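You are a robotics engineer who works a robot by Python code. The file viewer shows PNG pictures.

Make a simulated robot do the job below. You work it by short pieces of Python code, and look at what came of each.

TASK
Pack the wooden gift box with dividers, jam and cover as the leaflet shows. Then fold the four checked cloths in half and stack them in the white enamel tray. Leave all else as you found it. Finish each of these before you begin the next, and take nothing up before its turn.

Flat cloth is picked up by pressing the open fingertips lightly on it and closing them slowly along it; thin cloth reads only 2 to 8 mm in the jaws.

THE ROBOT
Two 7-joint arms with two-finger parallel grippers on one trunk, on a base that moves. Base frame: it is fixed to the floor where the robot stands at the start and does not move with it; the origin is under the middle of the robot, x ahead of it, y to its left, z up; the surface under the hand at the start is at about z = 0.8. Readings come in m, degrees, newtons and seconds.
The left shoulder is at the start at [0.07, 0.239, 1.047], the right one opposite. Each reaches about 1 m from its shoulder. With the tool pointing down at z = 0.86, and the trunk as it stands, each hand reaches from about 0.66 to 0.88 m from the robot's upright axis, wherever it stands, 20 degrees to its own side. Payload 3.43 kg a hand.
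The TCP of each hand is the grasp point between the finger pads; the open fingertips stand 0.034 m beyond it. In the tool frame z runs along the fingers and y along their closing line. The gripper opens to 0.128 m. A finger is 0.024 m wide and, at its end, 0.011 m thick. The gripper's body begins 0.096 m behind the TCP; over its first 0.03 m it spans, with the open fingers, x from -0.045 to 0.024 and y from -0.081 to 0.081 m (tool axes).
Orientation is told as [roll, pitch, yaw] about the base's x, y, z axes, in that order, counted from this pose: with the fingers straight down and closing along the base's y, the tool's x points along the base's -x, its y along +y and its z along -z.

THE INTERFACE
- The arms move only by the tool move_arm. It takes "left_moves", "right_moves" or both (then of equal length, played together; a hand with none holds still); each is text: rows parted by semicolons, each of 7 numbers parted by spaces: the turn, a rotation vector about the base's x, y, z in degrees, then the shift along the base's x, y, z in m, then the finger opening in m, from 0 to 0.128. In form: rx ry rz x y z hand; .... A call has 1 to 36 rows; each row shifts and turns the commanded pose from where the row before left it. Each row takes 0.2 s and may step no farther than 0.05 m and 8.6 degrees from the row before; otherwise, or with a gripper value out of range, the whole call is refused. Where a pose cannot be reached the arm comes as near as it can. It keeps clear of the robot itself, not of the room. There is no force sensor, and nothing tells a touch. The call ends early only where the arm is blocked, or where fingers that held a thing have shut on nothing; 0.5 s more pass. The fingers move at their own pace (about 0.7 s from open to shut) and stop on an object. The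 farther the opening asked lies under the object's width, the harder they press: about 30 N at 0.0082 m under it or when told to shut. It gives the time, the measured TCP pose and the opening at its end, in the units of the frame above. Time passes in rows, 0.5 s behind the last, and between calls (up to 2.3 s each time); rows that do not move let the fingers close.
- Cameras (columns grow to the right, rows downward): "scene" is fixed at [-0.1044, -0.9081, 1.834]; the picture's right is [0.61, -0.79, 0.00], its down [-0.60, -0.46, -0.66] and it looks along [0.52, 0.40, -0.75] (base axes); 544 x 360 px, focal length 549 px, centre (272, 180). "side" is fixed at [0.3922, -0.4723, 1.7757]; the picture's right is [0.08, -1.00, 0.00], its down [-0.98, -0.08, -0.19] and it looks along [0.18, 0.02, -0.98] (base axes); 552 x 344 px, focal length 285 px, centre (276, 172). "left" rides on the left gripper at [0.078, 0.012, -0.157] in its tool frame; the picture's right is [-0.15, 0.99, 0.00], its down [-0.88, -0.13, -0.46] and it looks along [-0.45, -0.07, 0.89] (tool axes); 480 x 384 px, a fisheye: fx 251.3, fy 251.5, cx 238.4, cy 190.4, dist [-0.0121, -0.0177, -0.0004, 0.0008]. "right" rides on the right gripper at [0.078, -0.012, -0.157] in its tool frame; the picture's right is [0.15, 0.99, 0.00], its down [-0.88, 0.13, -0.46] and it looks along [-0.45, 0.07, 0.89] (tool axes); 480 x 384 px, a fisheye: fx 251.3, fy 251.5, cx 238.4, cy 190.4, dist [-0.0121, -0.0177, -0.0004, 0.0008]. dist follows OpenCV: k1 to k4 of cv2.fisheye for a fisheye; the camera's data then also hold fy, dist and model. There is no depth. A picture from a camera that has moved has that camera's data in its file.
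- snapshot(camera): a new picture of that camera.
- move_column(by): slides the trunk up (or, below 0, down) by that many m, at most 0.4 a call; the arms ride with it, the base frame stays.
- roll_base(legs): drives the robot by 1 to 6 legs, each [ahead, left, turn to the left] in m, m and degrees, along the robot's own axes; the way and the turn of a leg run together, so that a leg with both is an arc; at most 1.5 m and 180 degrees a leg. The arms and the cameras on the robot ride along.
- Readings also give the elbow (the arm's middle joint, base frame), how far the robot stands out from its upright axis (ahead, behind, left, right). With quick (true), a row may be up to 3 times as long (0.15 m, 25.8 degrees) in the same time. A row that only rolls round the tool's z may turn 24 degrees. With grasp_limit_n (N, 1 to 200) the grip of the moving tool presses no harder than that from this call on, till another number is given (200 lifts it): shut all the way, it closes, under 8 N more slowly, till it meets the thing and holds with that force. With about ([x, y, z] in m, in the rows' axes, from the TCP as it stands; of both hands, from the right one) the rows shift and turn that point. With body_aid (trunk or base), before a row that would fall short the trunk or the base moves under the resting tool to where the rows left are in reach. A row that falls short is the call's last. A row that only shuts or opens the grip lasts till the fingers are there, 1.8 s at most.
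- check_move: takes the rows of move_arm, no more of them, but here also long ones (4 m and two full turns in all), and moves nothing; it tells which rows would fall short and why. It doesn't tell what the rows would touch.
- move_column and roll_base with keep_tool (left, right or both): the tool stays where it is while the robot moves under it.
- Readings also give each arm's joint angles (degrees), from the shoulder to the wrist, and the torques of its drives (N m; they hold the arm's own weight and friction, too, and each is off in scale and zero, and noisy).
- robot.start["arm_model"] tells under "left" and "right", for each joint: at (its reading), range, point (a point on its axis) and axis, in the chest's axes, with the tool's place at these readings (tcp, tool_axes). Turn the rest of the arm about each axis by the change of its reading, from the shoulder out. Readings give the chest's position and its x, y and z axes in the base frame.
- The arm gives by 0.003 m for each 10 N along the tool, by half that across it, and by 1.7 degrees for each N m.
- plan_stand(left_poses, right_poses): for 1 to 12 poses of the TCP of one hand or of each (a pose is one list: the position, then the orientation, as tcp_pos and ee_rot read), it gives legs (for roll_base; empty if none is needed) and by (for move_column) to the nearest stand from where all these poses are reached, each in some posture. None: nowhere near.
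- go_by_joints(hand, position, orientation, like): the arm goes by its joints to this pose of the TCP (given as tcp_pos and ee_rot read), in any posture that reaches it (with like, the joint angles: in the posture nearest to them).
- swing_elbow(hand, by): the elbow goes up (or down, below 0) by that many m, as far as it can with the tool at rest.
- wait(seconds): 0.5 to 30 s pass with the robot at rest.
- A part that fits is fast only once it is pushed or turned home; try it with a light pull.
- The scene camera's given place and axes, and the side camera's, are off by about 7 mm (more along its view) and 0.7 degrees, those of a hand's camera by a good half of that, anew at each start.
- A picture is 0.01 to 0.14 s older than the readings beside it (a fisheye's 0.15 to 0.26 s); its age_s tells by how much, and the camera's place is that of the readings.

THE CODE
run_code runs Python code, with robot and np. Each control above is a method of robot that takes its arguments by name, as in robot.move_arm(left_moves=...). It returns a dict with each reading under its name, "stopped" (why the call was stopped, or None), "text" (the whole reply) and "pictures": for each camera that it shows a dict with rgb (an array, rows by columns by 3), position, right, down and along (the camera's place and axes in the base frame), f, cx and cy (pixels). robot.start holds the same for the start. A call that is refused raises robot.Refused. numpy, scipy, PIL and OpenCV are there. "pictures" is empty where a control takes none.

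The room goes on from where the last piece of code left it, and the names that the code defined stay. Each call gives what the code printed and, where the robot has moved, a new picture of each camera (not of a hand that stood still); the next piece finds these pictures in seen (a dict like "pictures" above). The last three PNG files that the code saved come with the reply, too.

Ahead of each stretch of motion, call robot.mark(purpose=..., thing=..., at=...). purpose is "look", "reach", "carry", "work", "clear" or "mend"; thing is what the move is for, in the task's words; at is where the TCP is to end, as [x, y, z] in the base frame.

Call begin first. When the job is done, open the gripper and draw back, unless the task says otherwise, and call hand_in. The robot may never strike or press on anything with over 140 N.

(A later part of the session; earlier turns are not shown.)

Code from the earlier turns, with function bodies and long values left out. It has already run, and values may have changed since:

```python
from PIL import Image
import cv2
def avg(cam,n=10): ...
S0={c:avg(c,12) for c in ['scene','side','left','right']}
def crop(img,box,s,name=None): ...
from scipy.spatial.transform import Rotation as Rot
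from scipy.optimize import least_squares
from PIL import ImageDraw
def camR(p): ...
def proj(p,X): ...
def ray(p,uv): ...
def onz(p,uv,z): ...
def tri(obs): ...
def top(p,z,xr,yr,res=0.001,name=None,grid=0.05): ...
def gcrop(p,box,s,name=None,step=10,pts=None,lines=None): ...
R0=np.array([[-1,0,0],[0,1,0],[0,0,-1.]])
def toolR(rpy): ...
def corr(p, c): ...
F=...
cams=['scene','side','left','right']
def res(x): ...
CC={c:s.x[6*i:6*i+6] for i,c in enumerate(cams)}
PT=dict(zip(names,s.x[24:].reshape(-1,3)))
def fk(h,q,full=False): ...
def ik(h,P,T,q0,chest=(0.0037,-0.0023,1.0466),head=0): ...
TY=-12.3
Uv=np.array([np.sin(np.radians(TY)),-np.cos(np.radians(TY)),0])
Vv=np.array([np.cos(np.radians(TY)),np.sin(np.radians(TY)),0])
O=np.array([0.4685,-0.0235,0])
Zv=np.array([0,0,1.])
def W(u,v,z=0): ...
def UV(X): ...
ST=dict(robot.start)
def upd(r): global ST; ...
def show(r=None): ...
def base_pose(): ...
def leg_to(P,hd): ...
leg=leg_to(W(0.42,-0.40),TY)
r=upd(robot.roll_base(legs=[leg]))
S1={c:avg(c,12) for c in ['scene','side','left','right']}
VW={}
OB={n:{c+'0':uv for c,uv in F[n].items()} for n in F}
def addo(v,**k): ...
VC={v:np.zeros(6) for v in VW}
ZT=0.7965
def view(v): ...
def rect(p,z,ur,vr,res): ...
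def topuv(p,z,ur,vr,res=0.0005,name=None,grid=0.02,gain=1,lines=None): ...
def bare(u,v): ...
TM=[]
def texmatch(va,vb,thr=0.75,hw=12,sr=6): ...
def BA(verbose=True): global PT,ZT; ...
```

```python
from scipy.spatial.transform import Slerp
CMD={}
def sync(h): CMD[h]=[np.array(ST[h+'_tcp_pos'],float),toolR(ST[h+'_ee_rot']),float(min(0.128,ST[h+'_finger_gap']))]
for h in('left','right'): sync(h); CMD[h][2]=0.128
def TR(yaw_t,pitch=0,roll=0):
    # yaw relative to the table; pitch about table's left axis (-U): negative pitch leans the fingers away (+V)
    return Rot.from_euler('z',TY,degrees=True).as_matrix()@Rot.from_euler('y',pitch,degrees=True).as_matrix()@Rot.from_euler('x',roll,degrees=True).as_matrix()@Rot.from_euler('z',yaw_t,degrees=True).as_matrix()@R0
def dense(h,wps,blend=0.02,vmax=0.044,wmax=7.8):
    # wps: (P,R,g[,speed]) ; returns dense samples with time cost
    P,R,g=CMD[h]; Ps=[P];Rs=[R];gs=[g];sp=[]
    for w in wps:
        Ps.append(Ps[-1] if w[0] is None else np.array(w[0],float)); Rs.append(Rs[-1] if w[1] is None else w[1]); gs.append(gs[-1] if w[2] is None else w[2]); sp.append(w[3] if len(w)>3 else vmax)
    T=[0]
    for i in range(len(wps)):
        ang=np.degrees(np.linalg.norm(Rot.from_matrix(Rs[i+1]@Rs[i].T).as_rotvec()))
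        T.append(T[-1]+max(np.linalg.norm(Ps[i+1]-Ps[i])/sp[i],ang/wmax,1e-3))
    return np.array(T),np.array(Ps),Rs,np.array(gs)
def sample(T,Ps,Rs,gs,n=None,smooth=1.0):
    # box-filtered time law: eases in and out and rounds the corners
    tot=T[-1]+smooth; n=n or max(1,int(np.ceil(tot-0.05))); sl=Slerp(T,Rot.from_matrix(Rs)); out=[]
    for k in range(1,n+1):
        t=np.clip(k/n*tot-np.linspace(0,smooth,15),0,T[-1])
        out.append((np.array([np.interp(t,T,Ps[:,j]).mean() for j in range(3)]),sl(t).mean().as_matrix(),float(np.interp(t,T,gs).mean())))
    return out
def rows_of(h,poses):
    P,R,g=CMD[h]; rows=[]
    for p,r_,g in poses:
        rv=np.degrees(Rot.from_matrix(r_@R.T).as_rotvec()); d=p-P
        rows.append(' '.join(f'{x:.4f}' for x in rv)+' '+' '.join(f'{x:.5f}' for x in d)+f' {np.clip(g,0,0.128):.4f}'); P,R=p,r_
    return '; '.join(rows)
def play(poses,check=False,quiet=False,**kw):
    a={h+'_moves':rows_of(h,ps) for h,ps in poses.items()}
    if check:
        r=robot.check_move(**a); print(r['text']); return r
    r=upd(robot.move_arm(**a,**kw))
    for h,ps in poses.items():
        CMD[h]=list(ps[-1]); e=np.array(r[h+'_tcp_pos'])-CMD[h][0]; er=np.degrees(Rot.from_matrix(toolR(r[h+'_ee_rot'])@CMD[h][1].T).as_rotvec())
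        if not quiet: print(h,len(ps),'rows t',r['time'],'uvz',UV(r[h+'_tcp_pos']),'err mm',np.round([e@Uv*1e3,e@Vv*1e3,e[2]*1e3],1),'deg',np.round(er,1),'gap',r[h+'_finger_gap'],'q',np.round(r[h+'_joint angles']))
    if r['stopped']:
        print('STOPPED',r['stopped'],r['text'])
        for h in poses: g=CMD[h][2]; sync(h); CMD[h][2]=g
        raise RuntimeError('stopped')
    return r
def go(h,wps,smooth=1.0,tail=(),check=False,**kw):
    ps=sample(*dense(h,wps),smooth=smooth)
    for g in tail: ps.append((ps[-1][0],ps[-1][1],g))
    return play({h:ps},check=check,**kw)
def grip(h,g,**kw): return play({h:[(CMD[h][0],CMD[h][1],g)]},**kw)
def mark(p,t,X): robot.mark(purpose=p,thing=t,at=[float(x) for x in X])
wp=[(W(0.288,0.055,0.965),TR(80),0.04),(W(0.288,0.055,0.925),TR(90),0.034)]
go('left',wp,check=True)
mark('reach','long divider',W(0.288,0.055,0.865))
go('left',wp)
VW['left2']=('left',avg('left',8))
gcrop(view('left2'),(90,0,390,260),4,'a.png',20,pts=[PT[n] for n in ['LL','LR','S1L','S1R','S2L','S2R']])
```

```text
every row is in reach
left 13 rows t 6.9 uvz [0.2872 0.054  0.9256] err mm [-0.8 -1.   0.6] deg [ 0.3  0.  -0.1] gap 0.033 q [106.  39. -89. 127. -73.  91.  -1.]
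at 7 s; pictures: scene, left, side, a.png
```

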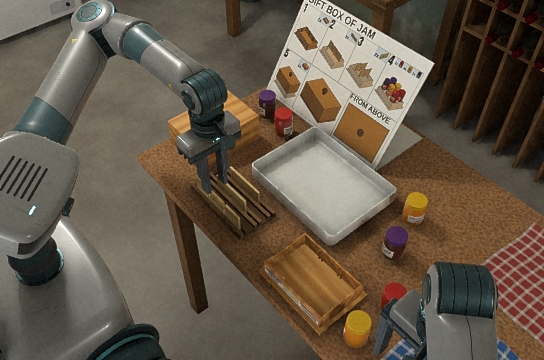

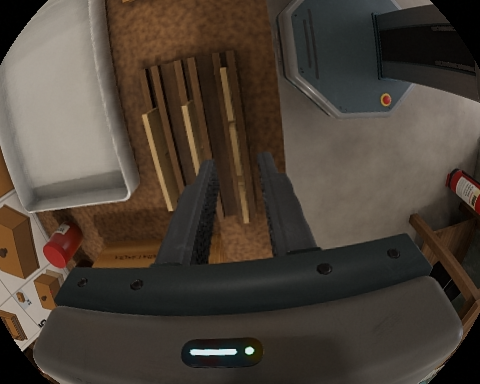

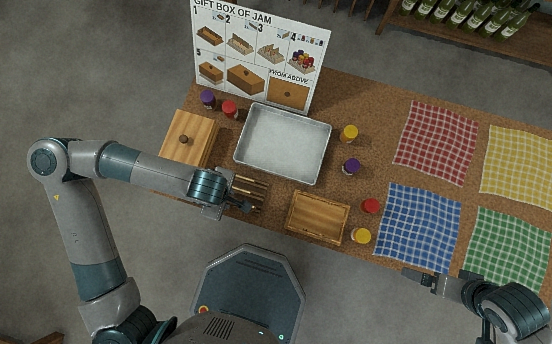

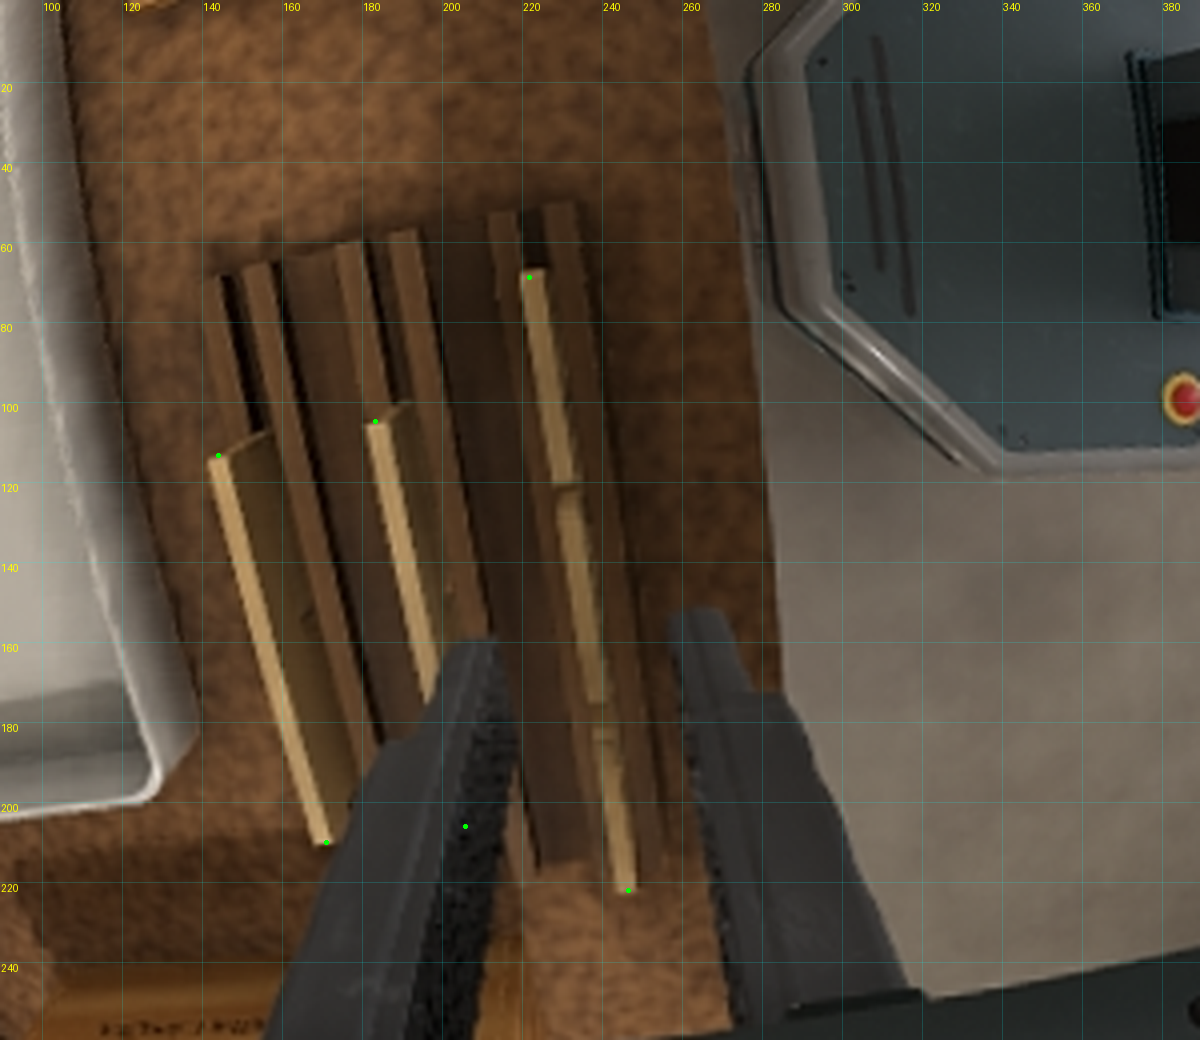

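```python
addo('left2',LR=(222.3,66.6),LL=(246.0,222.3),S1R=(183.5,105),S2R=(143.7,113.7),S2L=(170.2,210.4))
for a,b in [('left2','left1'),('left2','left0'),('left2','right0')]: texmatch(a,b,0.7)
BA()
def tool2w(h,x,st=None):
    st=st or ST; return np.array(st[h+'_tcp_pos'])+np.asarray(x)@toolR(st[h+'_ee_rot']).T
g=ST['left_finger_gap']/2
L=[[tool2w('left',[0.012,s*g,0.0]),tool2w('left',[0.012,s*g,0.034]),tool2w('left',[0.012,s*(g+0.011),0.034]),tool2w('left',[0.012,s*(g+0.011),0.0])] for s in(1,-1)]
L+=[[tool2w('left',[-0.012,s*g,0.0]),tool2w('left',[-0.012,s*g,0.034]),tool2w('left',[0.012,s*g,0.034])] for s in (1,-1)]
gcrop(view('left2'),(170,135,310,255),9,'a.png',10,lines=L)
topuv(view('left2'),0.853,(0.19,0.39),(0.03,0.15),0.0002,'b.png',0.01,1.3)
```

```text
left2 left1 17 [0.0587 0.2978] [0.1946 0.2965]
left2 left0 16 [0.0558 0.3442] [0.2081 0.2337]
left2 right0 19 [-0.0197  0.2746] [0.2577 0.2902]
scene [ 0.1883 -0.0558  0.1361] [0.0021 0.0066 0.0055]
side [-0.2136  0.036   0.0246] [-0.0015 -0.0001  0.002 ]
left [-0.3255  0.0282 -0.2972] [ 0.0015 -0.0012 -0.0003]
right [-0.2096 -0.1715  0.0645] [-0.0032  0.0016 -0.0029]
left0 [-0.02  0.    0.04] [-0.      0.      0.0001]
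right0 [ 0.04 -0.01  0.07] [ 0.      0.0001 -0.0002]
left1 [-0.05 -0.06 -0.05] [ 0.0001  0.     -0.0003]
right1 [-0.08 -0.01 -0.06] [-0.0001 -0.0001  0.0001]
left2 [ 0.04  0.06 -0.02] [ 0.     -0.0001  0.0002]
ZT 0.7987159701367834
tFL [0.0013 0.0015 0.7984] max err 0.5
cFL [0.0232 0.0974 0.8768] max err 0.7
cBL [0.0239 0.289  0.8771] max err 0.2
cBR [0.1583 0.2873 0.8771] max err 0.5
cFR [0.157  0.0965 0.8771] max err 0.6
knob [0.0906 0.192  0.9014] max err 0.3
LL [0.2071 0.0548 0.8529] max err 0.6
LR [0.3698 0.0546 0.853 ] max err 1.5
S1R [0.3425 0.0949 0.853 ] max err 1.1
S1L [0.234  0.0951 0.8531] max err 0.2
S2R [0.3426 0.1348 0.853 ] max err 1.5
S2L [0.2342 0.135  0.8528] max err 0.7
rimBL [0.4886 0.1459 0.8392] max err 0.2
plFL [0.4791 0.0193 0.8055] max err 0.3
plBL [0.4792 0.1557 0.8065] max err 0.3
plBR [0.6729 0.1556 0.8058] max err 0.2
plFR [0.6727 0.0182 0.8062] max err 0.2
rimBR [0.6645 0.1453 0.8395] max err 0.6
Y1 [0.7207 0.0695 0.8659] max err 0.3
R1 [0.7252 0.1693 0.8658] max err 0.1
P1 [0.634  0.2786 0.8658] max err 0.0
Y2 [0.5997 0.387  0.8658] max err 0.2
P2 [0.0996 0.3649 0.8658] max err 0.1
R2 [0.1831 0.3507 0.8658] max err 0.1
bBL [0.7828 0.2748 0.801 ] max err 0.4
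rimFR [0.6635 0.0278 0.8401] max err 0.3
rimFL [0.488  0.0267 0.8343] max err 0.7
at 7 s; pictures: a.png, b.png
```

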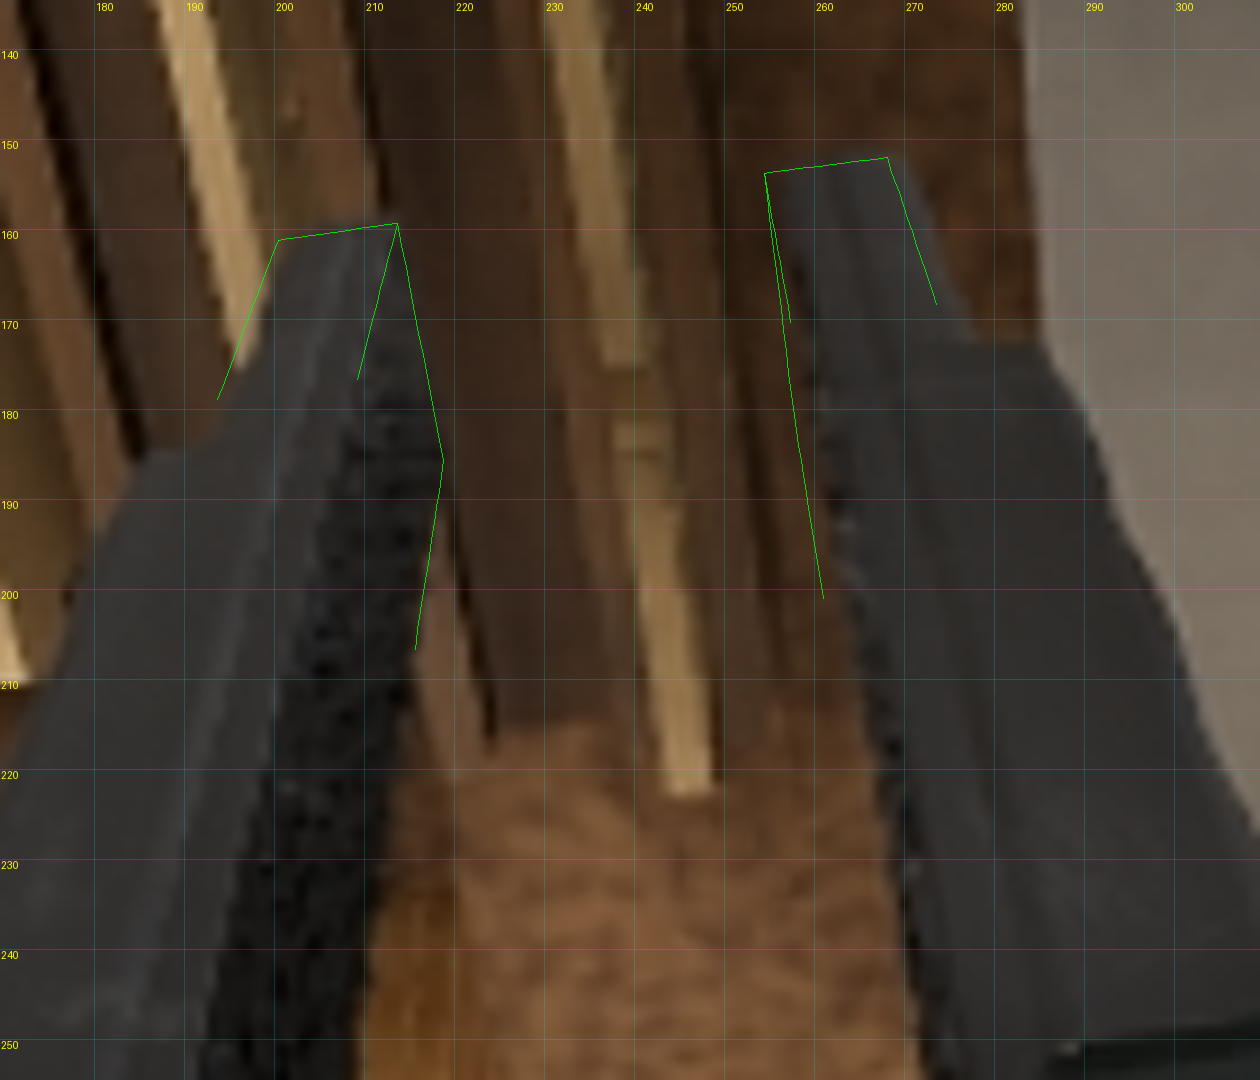

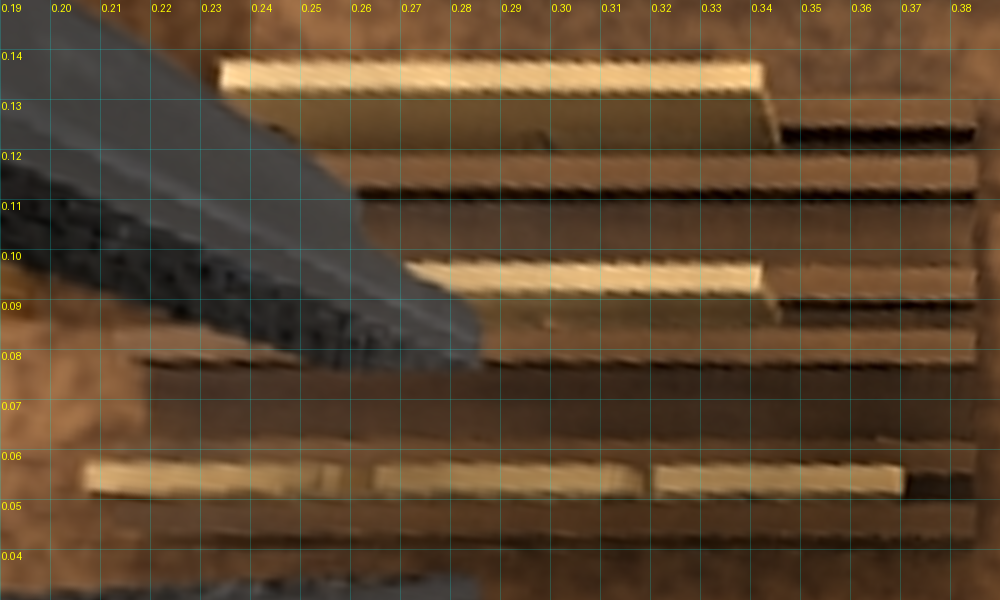

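```python
mark('reach','long divider',W(0.2889,0.0545,0.865))
go('left',[(W(0.2892,0.0547,0.865),TR(89.85),0.03,0.03)],tail=[0.0])
print(ST['left_finger_gap'])
VW['left3']=('left',avg('left',6)); G3=dict(ST)
gcrop(view('left3'),(150,0,330,260),4.5,'a.png',10)
```

```text
left 4 rows t 8.4 uvz [0.2881 0.0533 0.8658] err mm [-1.1 -1.4  0.8] deg [ 0.2 -0.1  0. ] gap 0.0039 q [101.  39. -93. 130. -81.  88.   1.]
0.0039
at 8 s; pictures: scene, left, side, a.png
```

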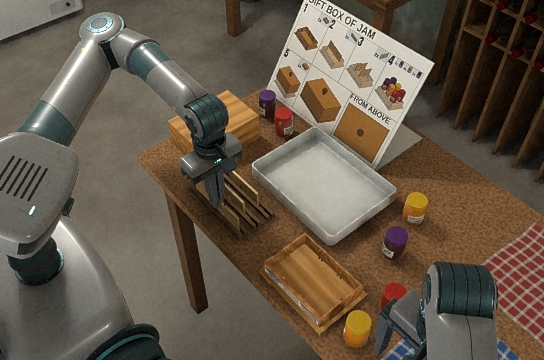

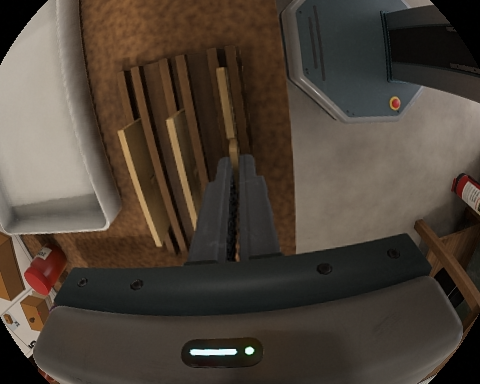

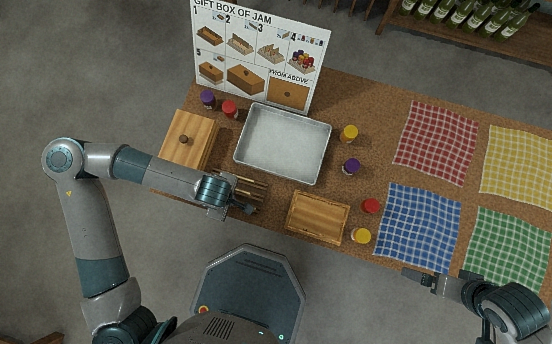

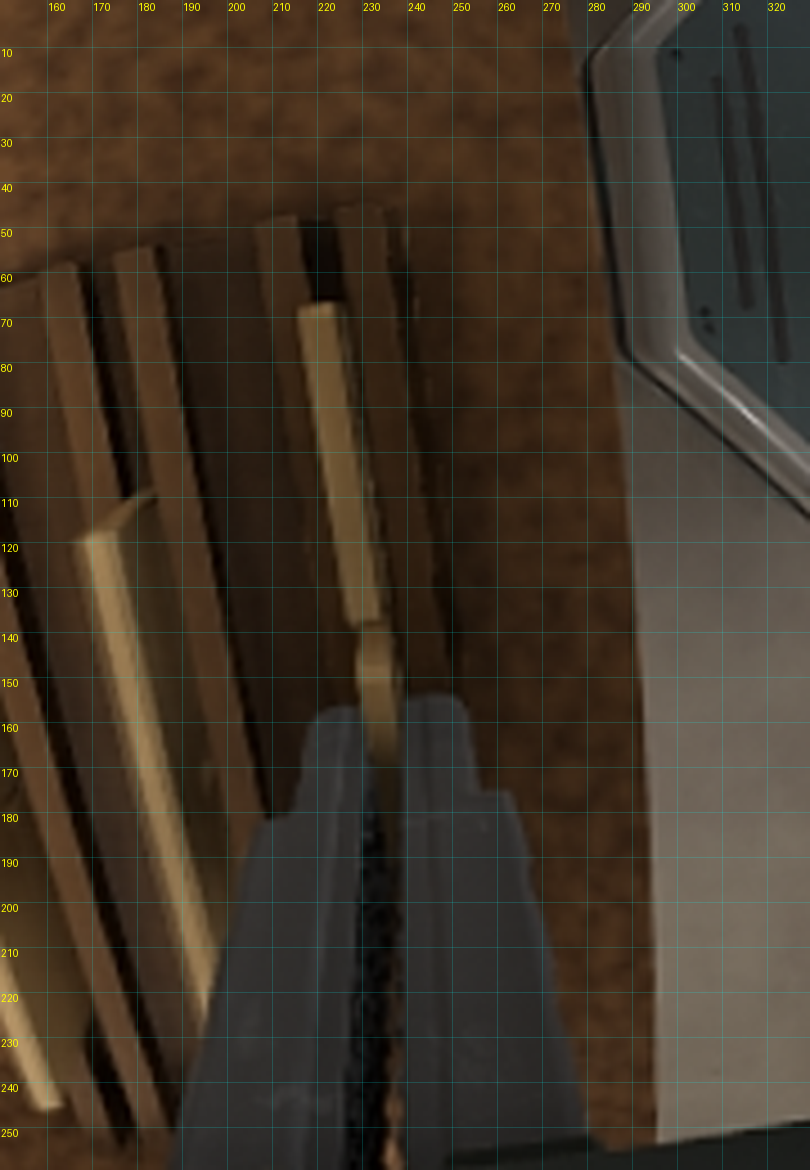

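```python
r=robot.snapshot(camera='left'); print(r['text']); print(r.keys())
p=r['pictures']['left']; print(p['position'],VW['left3'][1]['position'],p['age_s'])
VW['left3']=('left',avg('left',6))
gcrop(view('left3'),(150,0,330,260),4.5,'a.png',10)
```

```text
taken
dict_keys(['stopped', 'text', 'taken', 'pictures'])
[ 0.4308 -0.3903  1.0213] [ 0.4309 -0.3903  1.0213] 0.209
at 10 s; pictures: a.png
```

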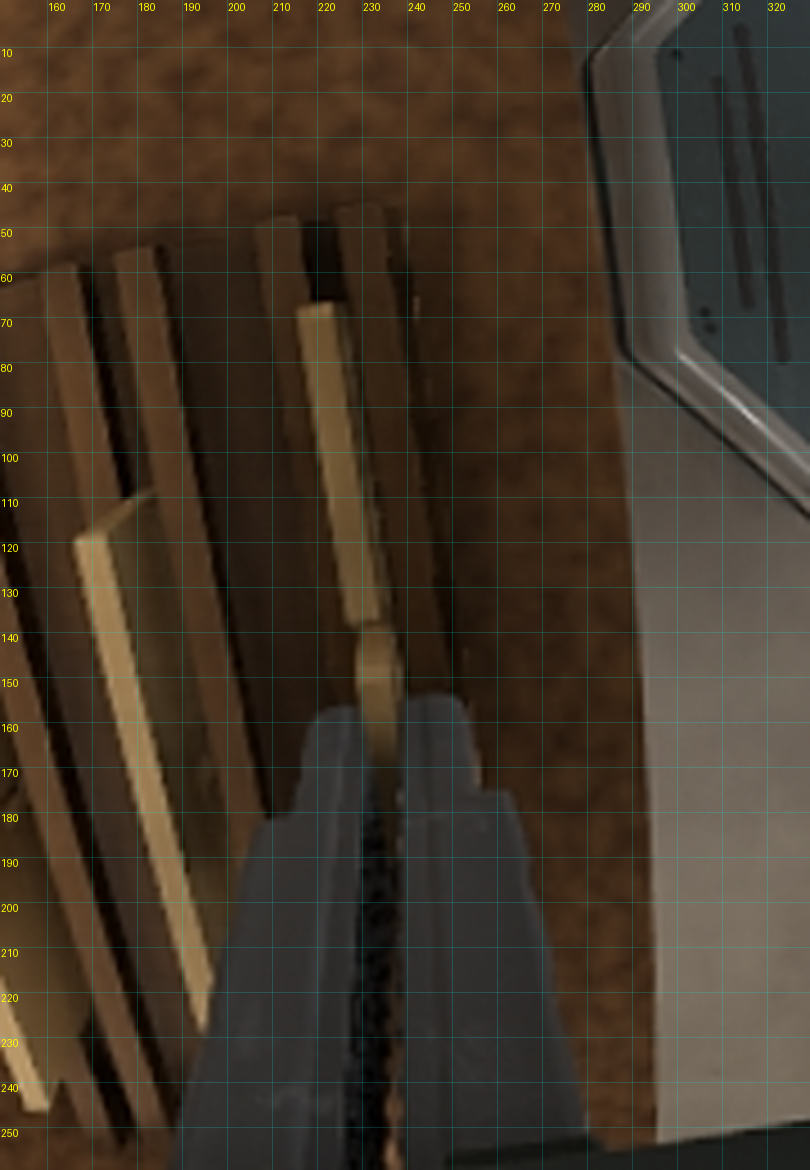

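```python
def w2tool(h,X,st=None):
    st=st or ST; return (np.asarray(X)-np.array(st[h+'_tcp_pos']))@toolR(st[h+'_ee_rot'])
X=onz(view('left3'),(219.4,67.2),0.853); print(UV(X),w2tool('left',X))
X=onz(view('left3'),(230,138),0.853); print(UV(X),w2tool('left',X))
def rebase(h): # commanded pose := reading (drops the offset from the first reading)
    CMD[h][0]=np.array(ST[h+'_tcp_pos'],float)
rebase('left')
u0,v0,_=UV(CMD['left'][0])
mark('carry','long divider',W(0.5755,0.087,0.866))
go('left',[(W(u0,v0,0.925),None,0,0.03),(W(0.5755,0.087,0.925),None,0),(W(0.5755,0.087,0.912),None,0,0.02)],smooth=1.2)
VW['left4']=('left',avg('left',8))
gcrop(view('left4'),(130,20,340,270),4.5,'a.png',10)
```

```text
[0.3707 0.0518 0.853 ] [0.0826 0.0013 0.0125]
[0.3213 0.0525 0.853 ] [0.0333 0.0008 0.0127]
left 11 rows t 12.3 uvz [0.5757 0.0873 0.9118] err mm [ 0.2  0.3 -0.2] deg [ 0.2 -0.1  0.1] gap 0.0039 q [104.  -1. -90.  95. -76.  88.   6.]
at 12 s; pictures: scene, left, side, a.png
```

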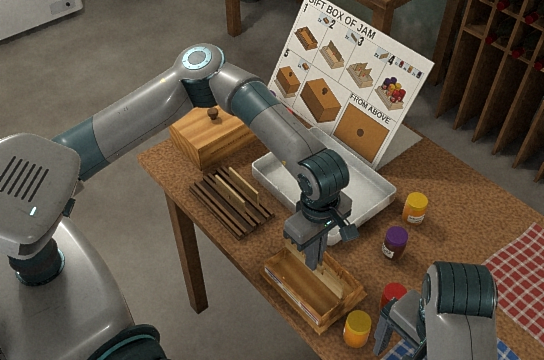

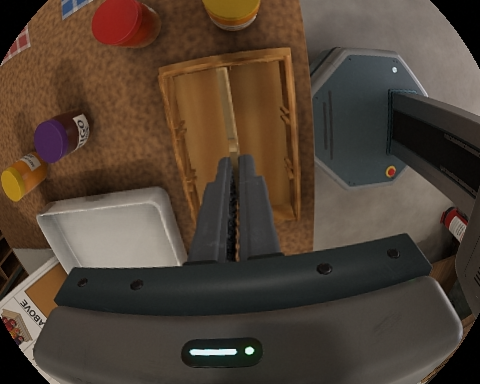

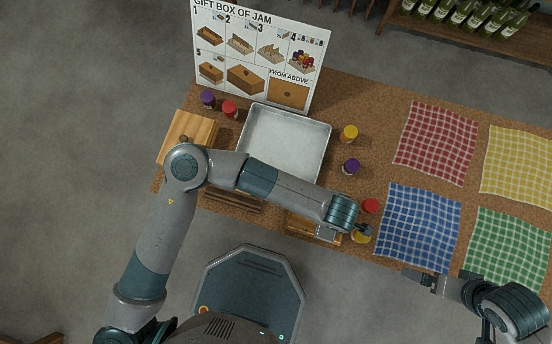

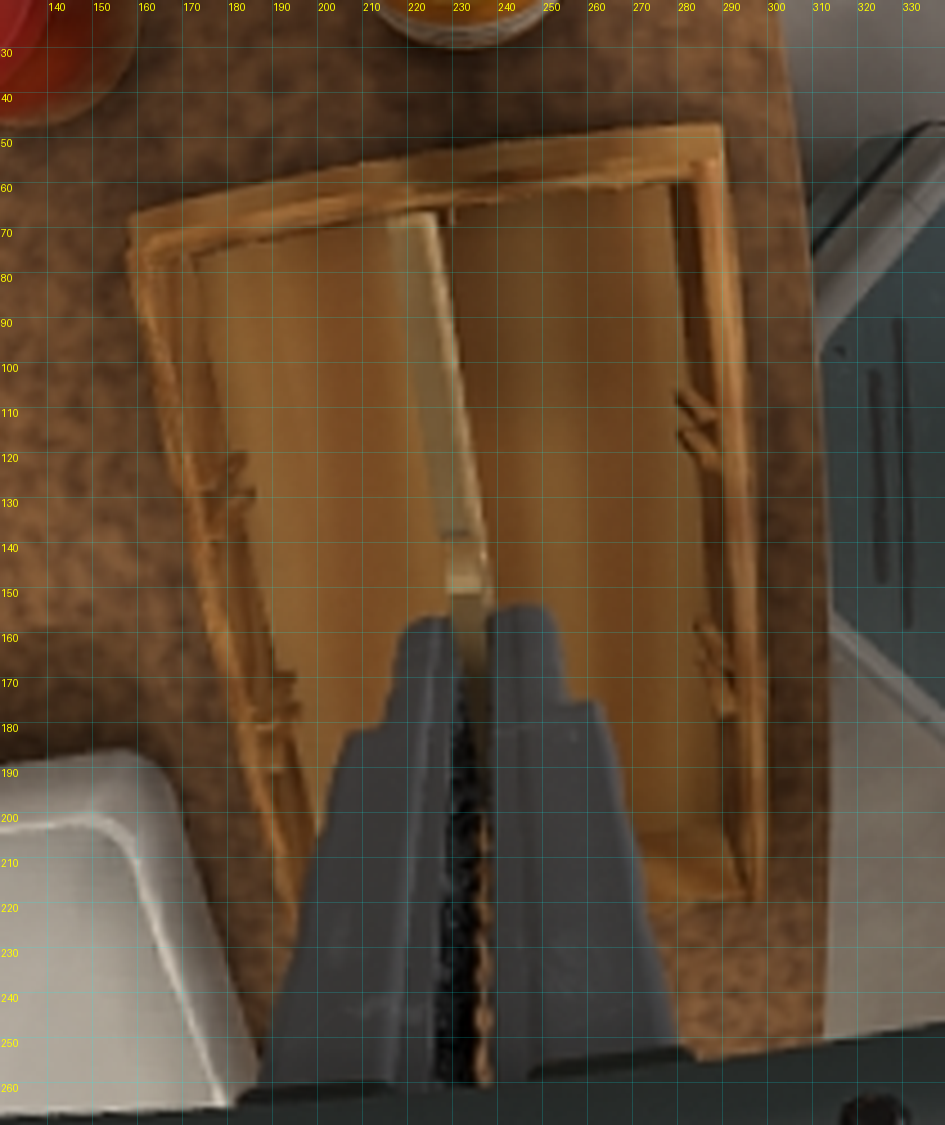

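```python
VW['left4']=('left',avg('left',10))
def rectbox(cu,cv,a,b): return [(cu-a,cv-b),(cu+a,cv-b),(cu+a,cv+b),(cu-a,cv+b),(cu-a,cv-b)]
topuv(view('left4'),0.838,(0.47,0.68),(0.01,0.165),0.00015,'a.png',0.01,1.5)
topuv(view('left4'),0.852,(0.60,0.68),(0.06,0.11),0.0001,'b.png',0.01,1.5)
SC=avg('scene',10); VW['scene4']=('scene',SC)
gcrop(view('scene4'),(255,215,375,340),9,'c.png',10)
X=onz(view('left4'),(219.4,67.2),0.853+0.046); print(UV(X),w2tool('left',X))
```

```text
[0.6583 0.0861 0.899 ] [0.0827 0.0012 0.0125]
at 12 s; pictures: a.png, b.png, c.png
```

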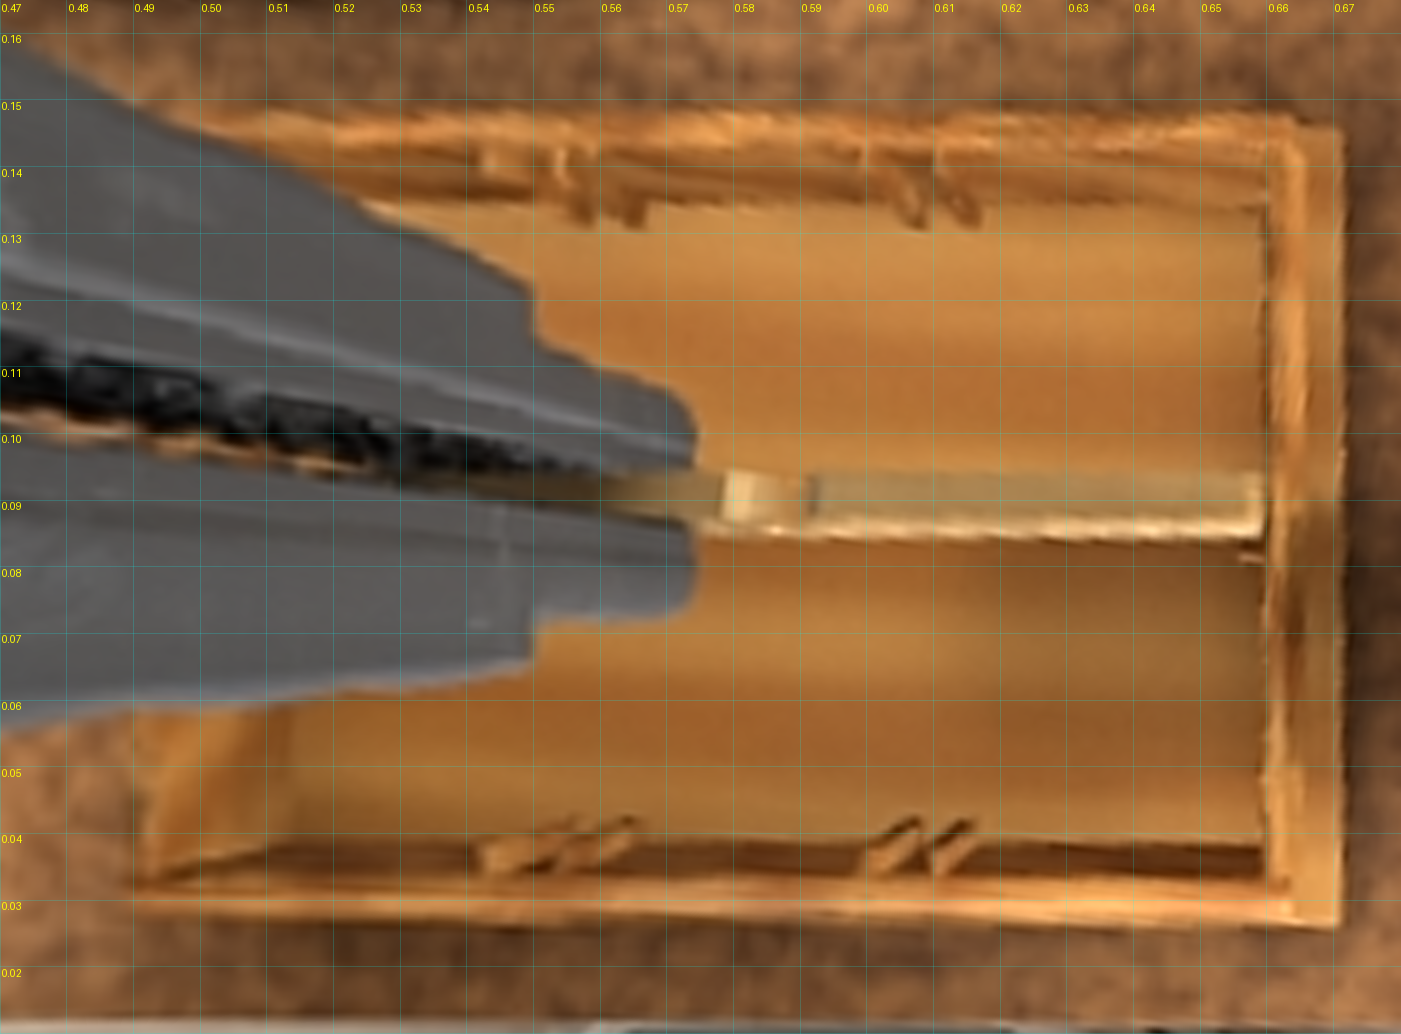

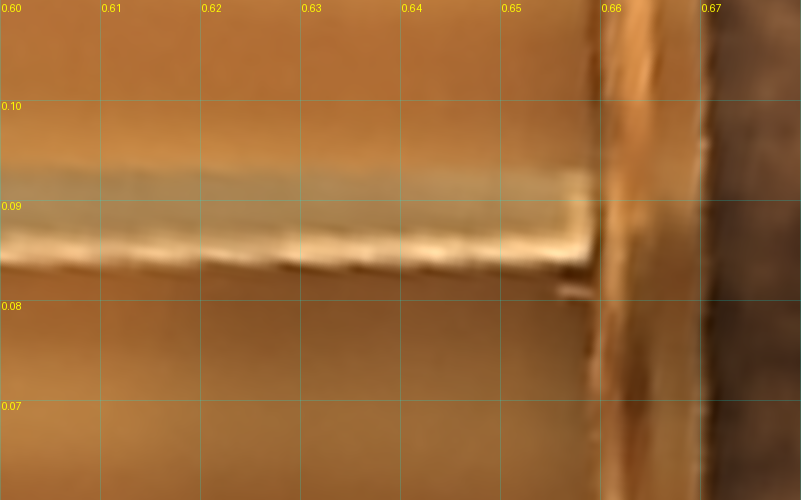

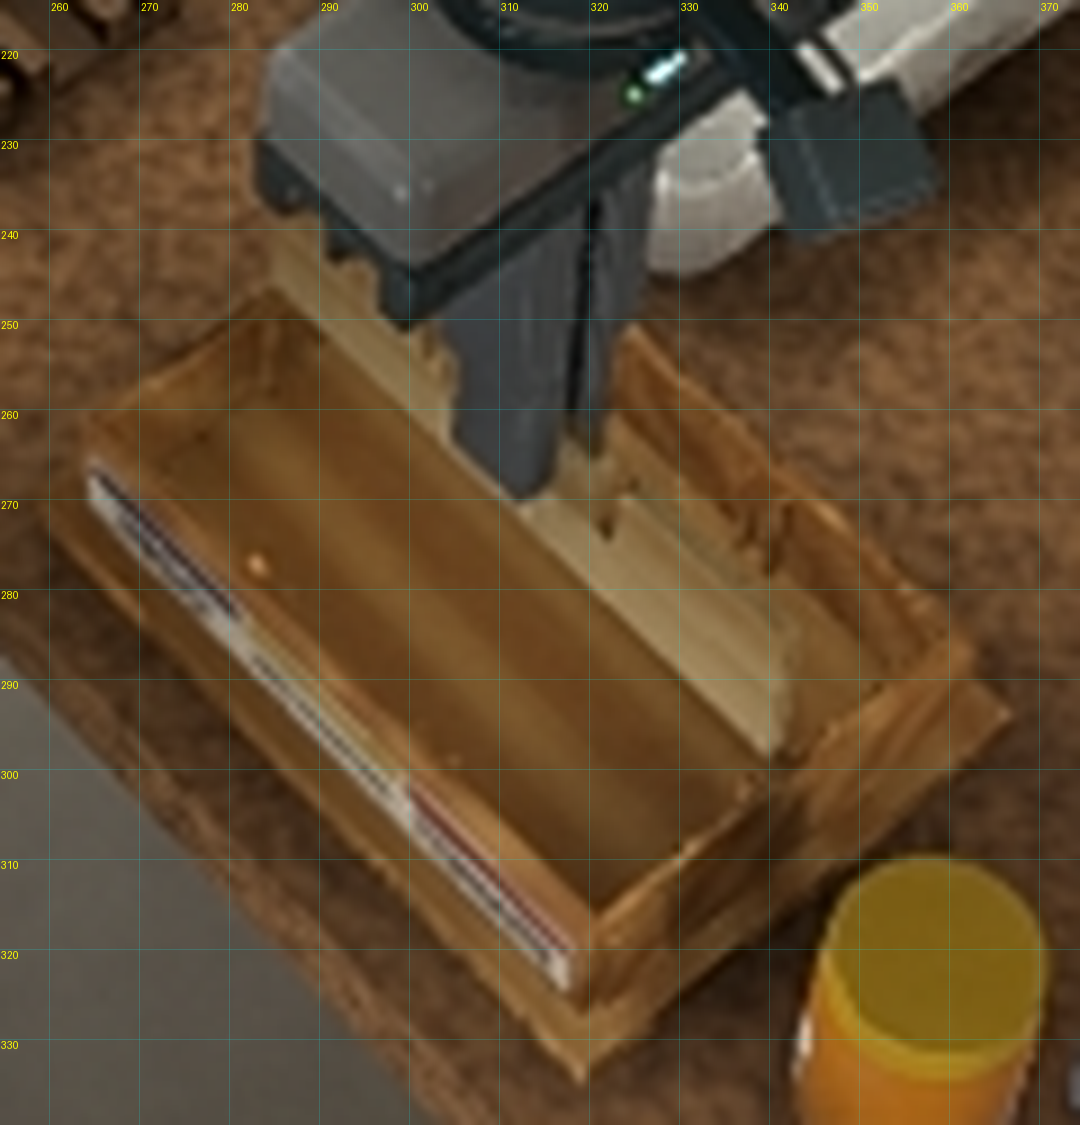

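```python
mark('work','long divider',W(0.5754,0.0874,0.866))
go('left',[(W(0.5754,0.0874,0.900),None,0,0.012),(W(0.5754,0.0874,0.865),None,0,0.010)])
print(ST['left_joint torques'])
VW['left5']=('left',avg('left',8))
topuv(view('left5'),0.838,(0.47,0.68),(0.01,0.165),0.0002,'a.png',0.01,1.5)
VW['scene5']=('scene',avg('scene',8))
gcrop(view('scene5'),(255,215,375,340),8,'c.png',10)
gcrop(view('left5'),(150,0,330,260),4.5,'b.png',10)
```

```text
left 6 rows t 13.7 uvz [0.5752 0.0878 0.8677] err mm [-0.2  0.4  2.7] deg [ 0.2 -0.1  0. ] gap 0.0039 q [102.  -1. -94.  96. -79.  85.   7.]
[20.5, -0.53, 7.55, -1.17, 0.22, 0.1, 0.1]
at 14 s; pictures: scene, left, side, a.png, c.png, b.png
```

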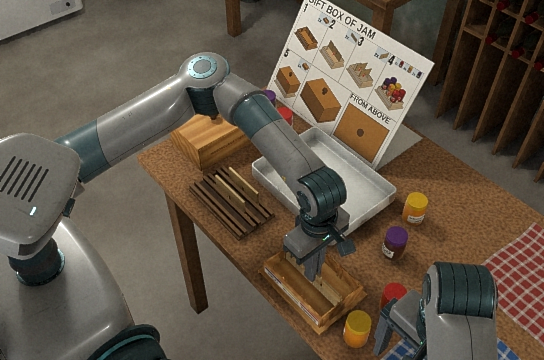

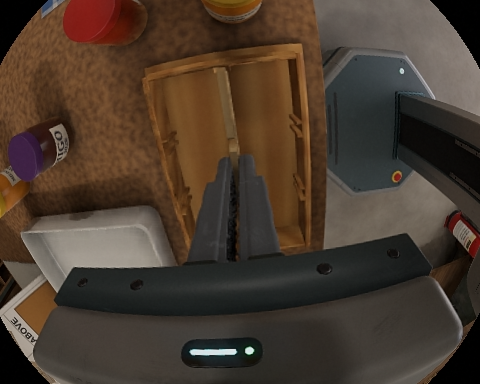

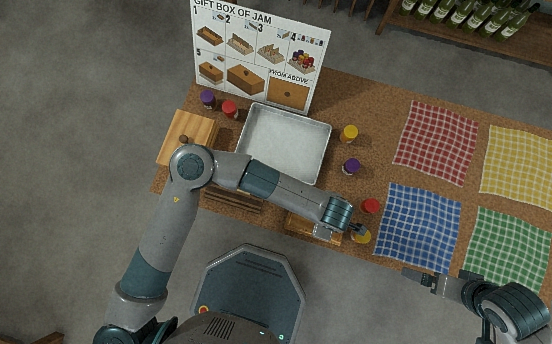

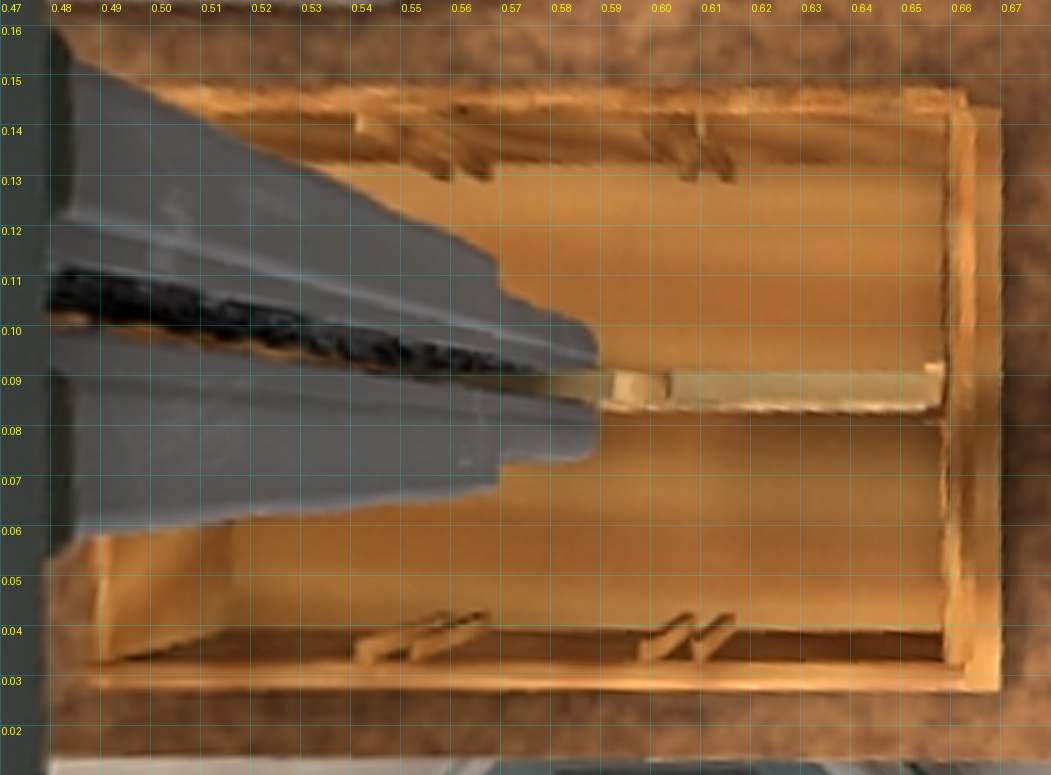

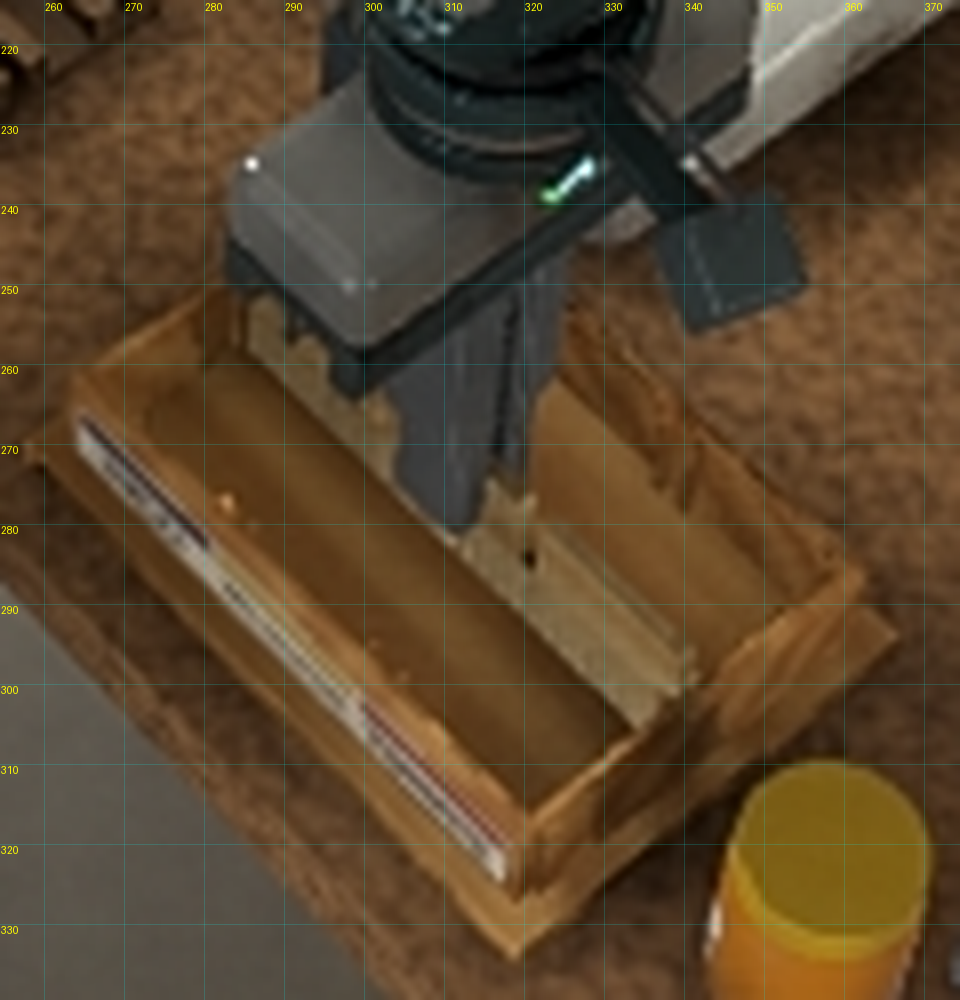

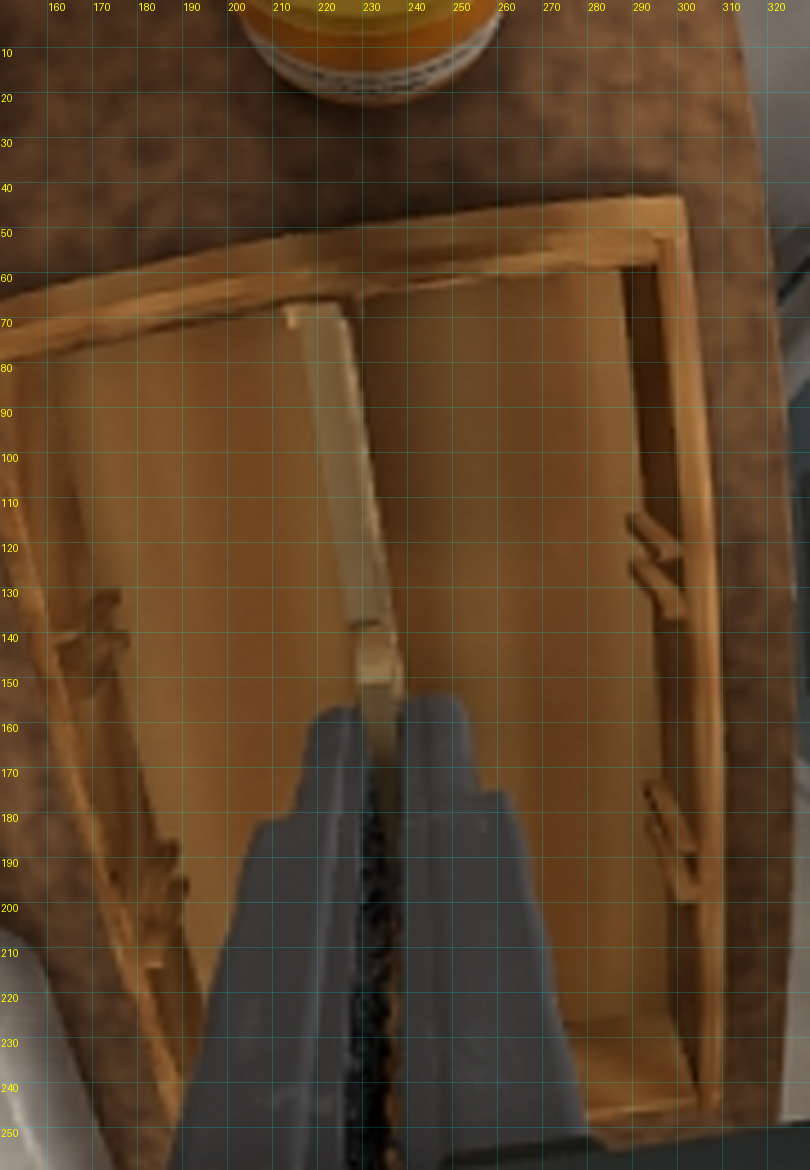

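```python
mark('work','long divider',W(0.5754,0.0874,0.866))
go('left',[(W(0.5754,0.0874,0.857),None,0,0.005)],smooth=0.5)
print(ST['left_joint torques'])
VW['left6']=('left',avg('left',8))
gcrop(view('left6'),(150,0,330,260),4.5,'b.png',10)
```

```text
left 3 rows t 14.7 uvz [0.5752 0.0877 0.8677] err mm [-0.2  0.3 10.7] deg [ 0.1 -0.3  0. ] gap 0.0039 q [101.  -1. -94.  96. -79.  85.   7.]
[12.86, -1.66, 1.23, 0.99, 0.3, -0.61, 0.28]
at 15 s; pictures: scene, side, b.png
```

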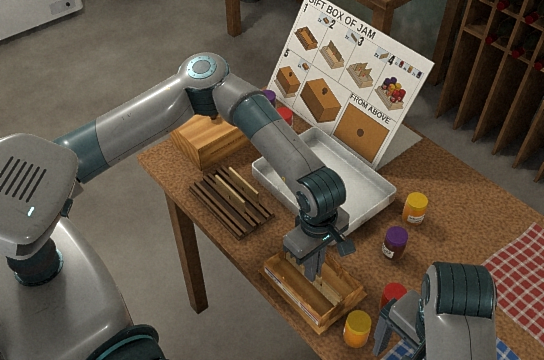

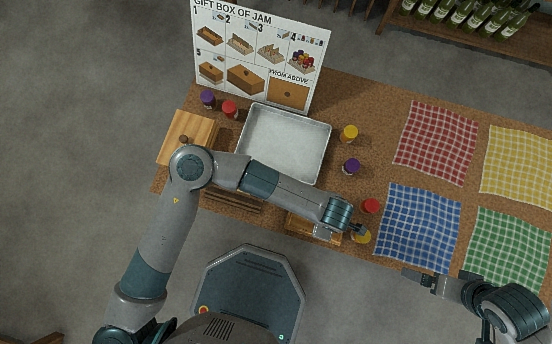

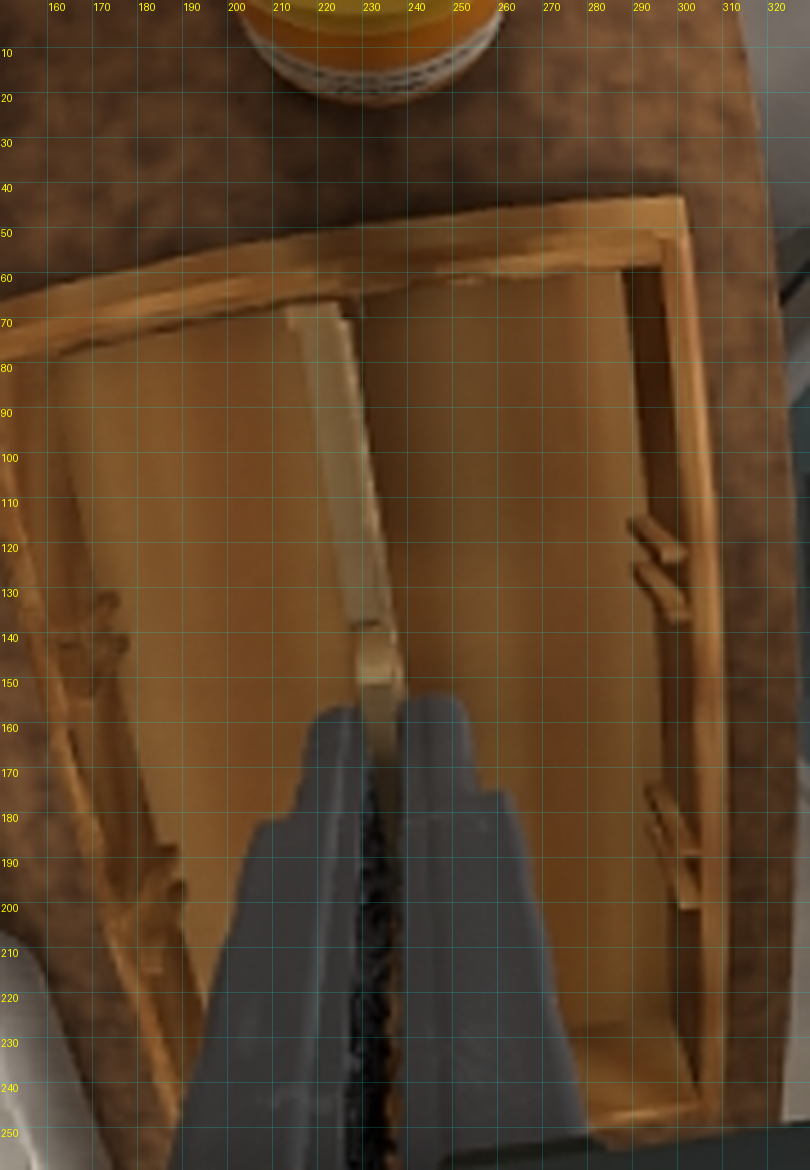

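```python
mark('clear','long divider',W(0.5754,0.0874,0.92))
play({'left':[(W(0.5754,0.0874,0.867),CMD['left'][1],0.0),(W(0.5754,0.0874,0.867),CMD['left'][1],0.028)]})
mark('reach','cross divider',W(0.266,0.0955,0.865))
go('left',[(W(0.5754,0.0874,0.92),None,0.03,0.035),(W(0.266,0.0958,0.92),None,0.03),(W(0.266,0.0958,0.905),None,0.03,0.025)],smooth=1.2)
```

```text
left 2 rows t 15.5 uvz [0.5749 0.0865 0.8667] err mm [-0.5 -0.9 -0.3] deg [ 0.  -0.3  0. ] gap 0.0278 q [102.  -1. -94.  96. -79.  85.   7.]
left 11 rows t 18.0 uvz [0.2654 0.0957 0.9053] err mm [-0.6 -0.1  0.3] deg [ 0.1 -0.1  0. ] gap 0.0278 q [104.  41. -91. 122. -77.  91.  -9.]
at 18 s; pictures: scene, left, side
```

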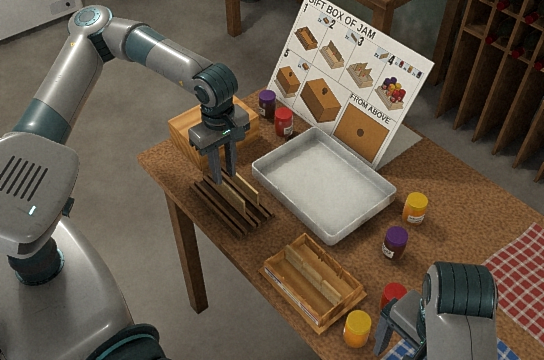

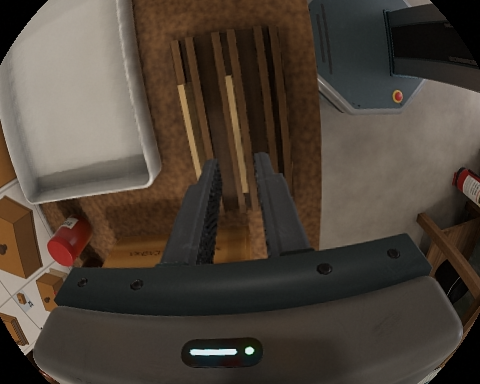

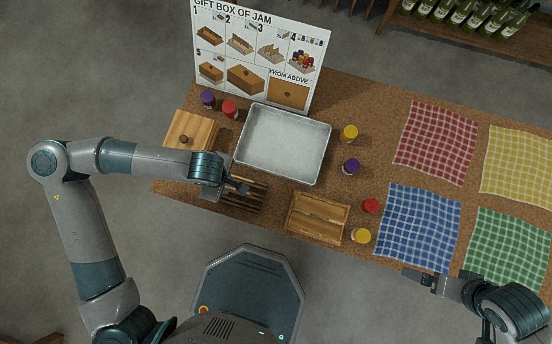

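```python
VW['left7']=('left',avg('left',8))
topuv(view('left7'),0.853,(0.21,0.39),(0.04,0.15),0.00015,'a.png',0.01,1.3)
VW['scene7']=('scene',avg('scene',8))
d=0.003; cu,cv=0.576,0.0874
L=[[W(cu-0.082,cv-d,0.807),W(cu+0.082,cv-d,0.807),W(cu+0.082,cv-d,0.855),W(cu-0.082,cv-d,0.855),W(cu-0.082,cv-d,0.807)]]
gcrop(view('scene7'),(255,215,375,340),8,'b.png',0)
gcrop(view('scene7'),(255,215,375,340),8,'c.png',0,lines=L)
```

```text
at 18 s; pictures: a.png, b.png, c.png
```

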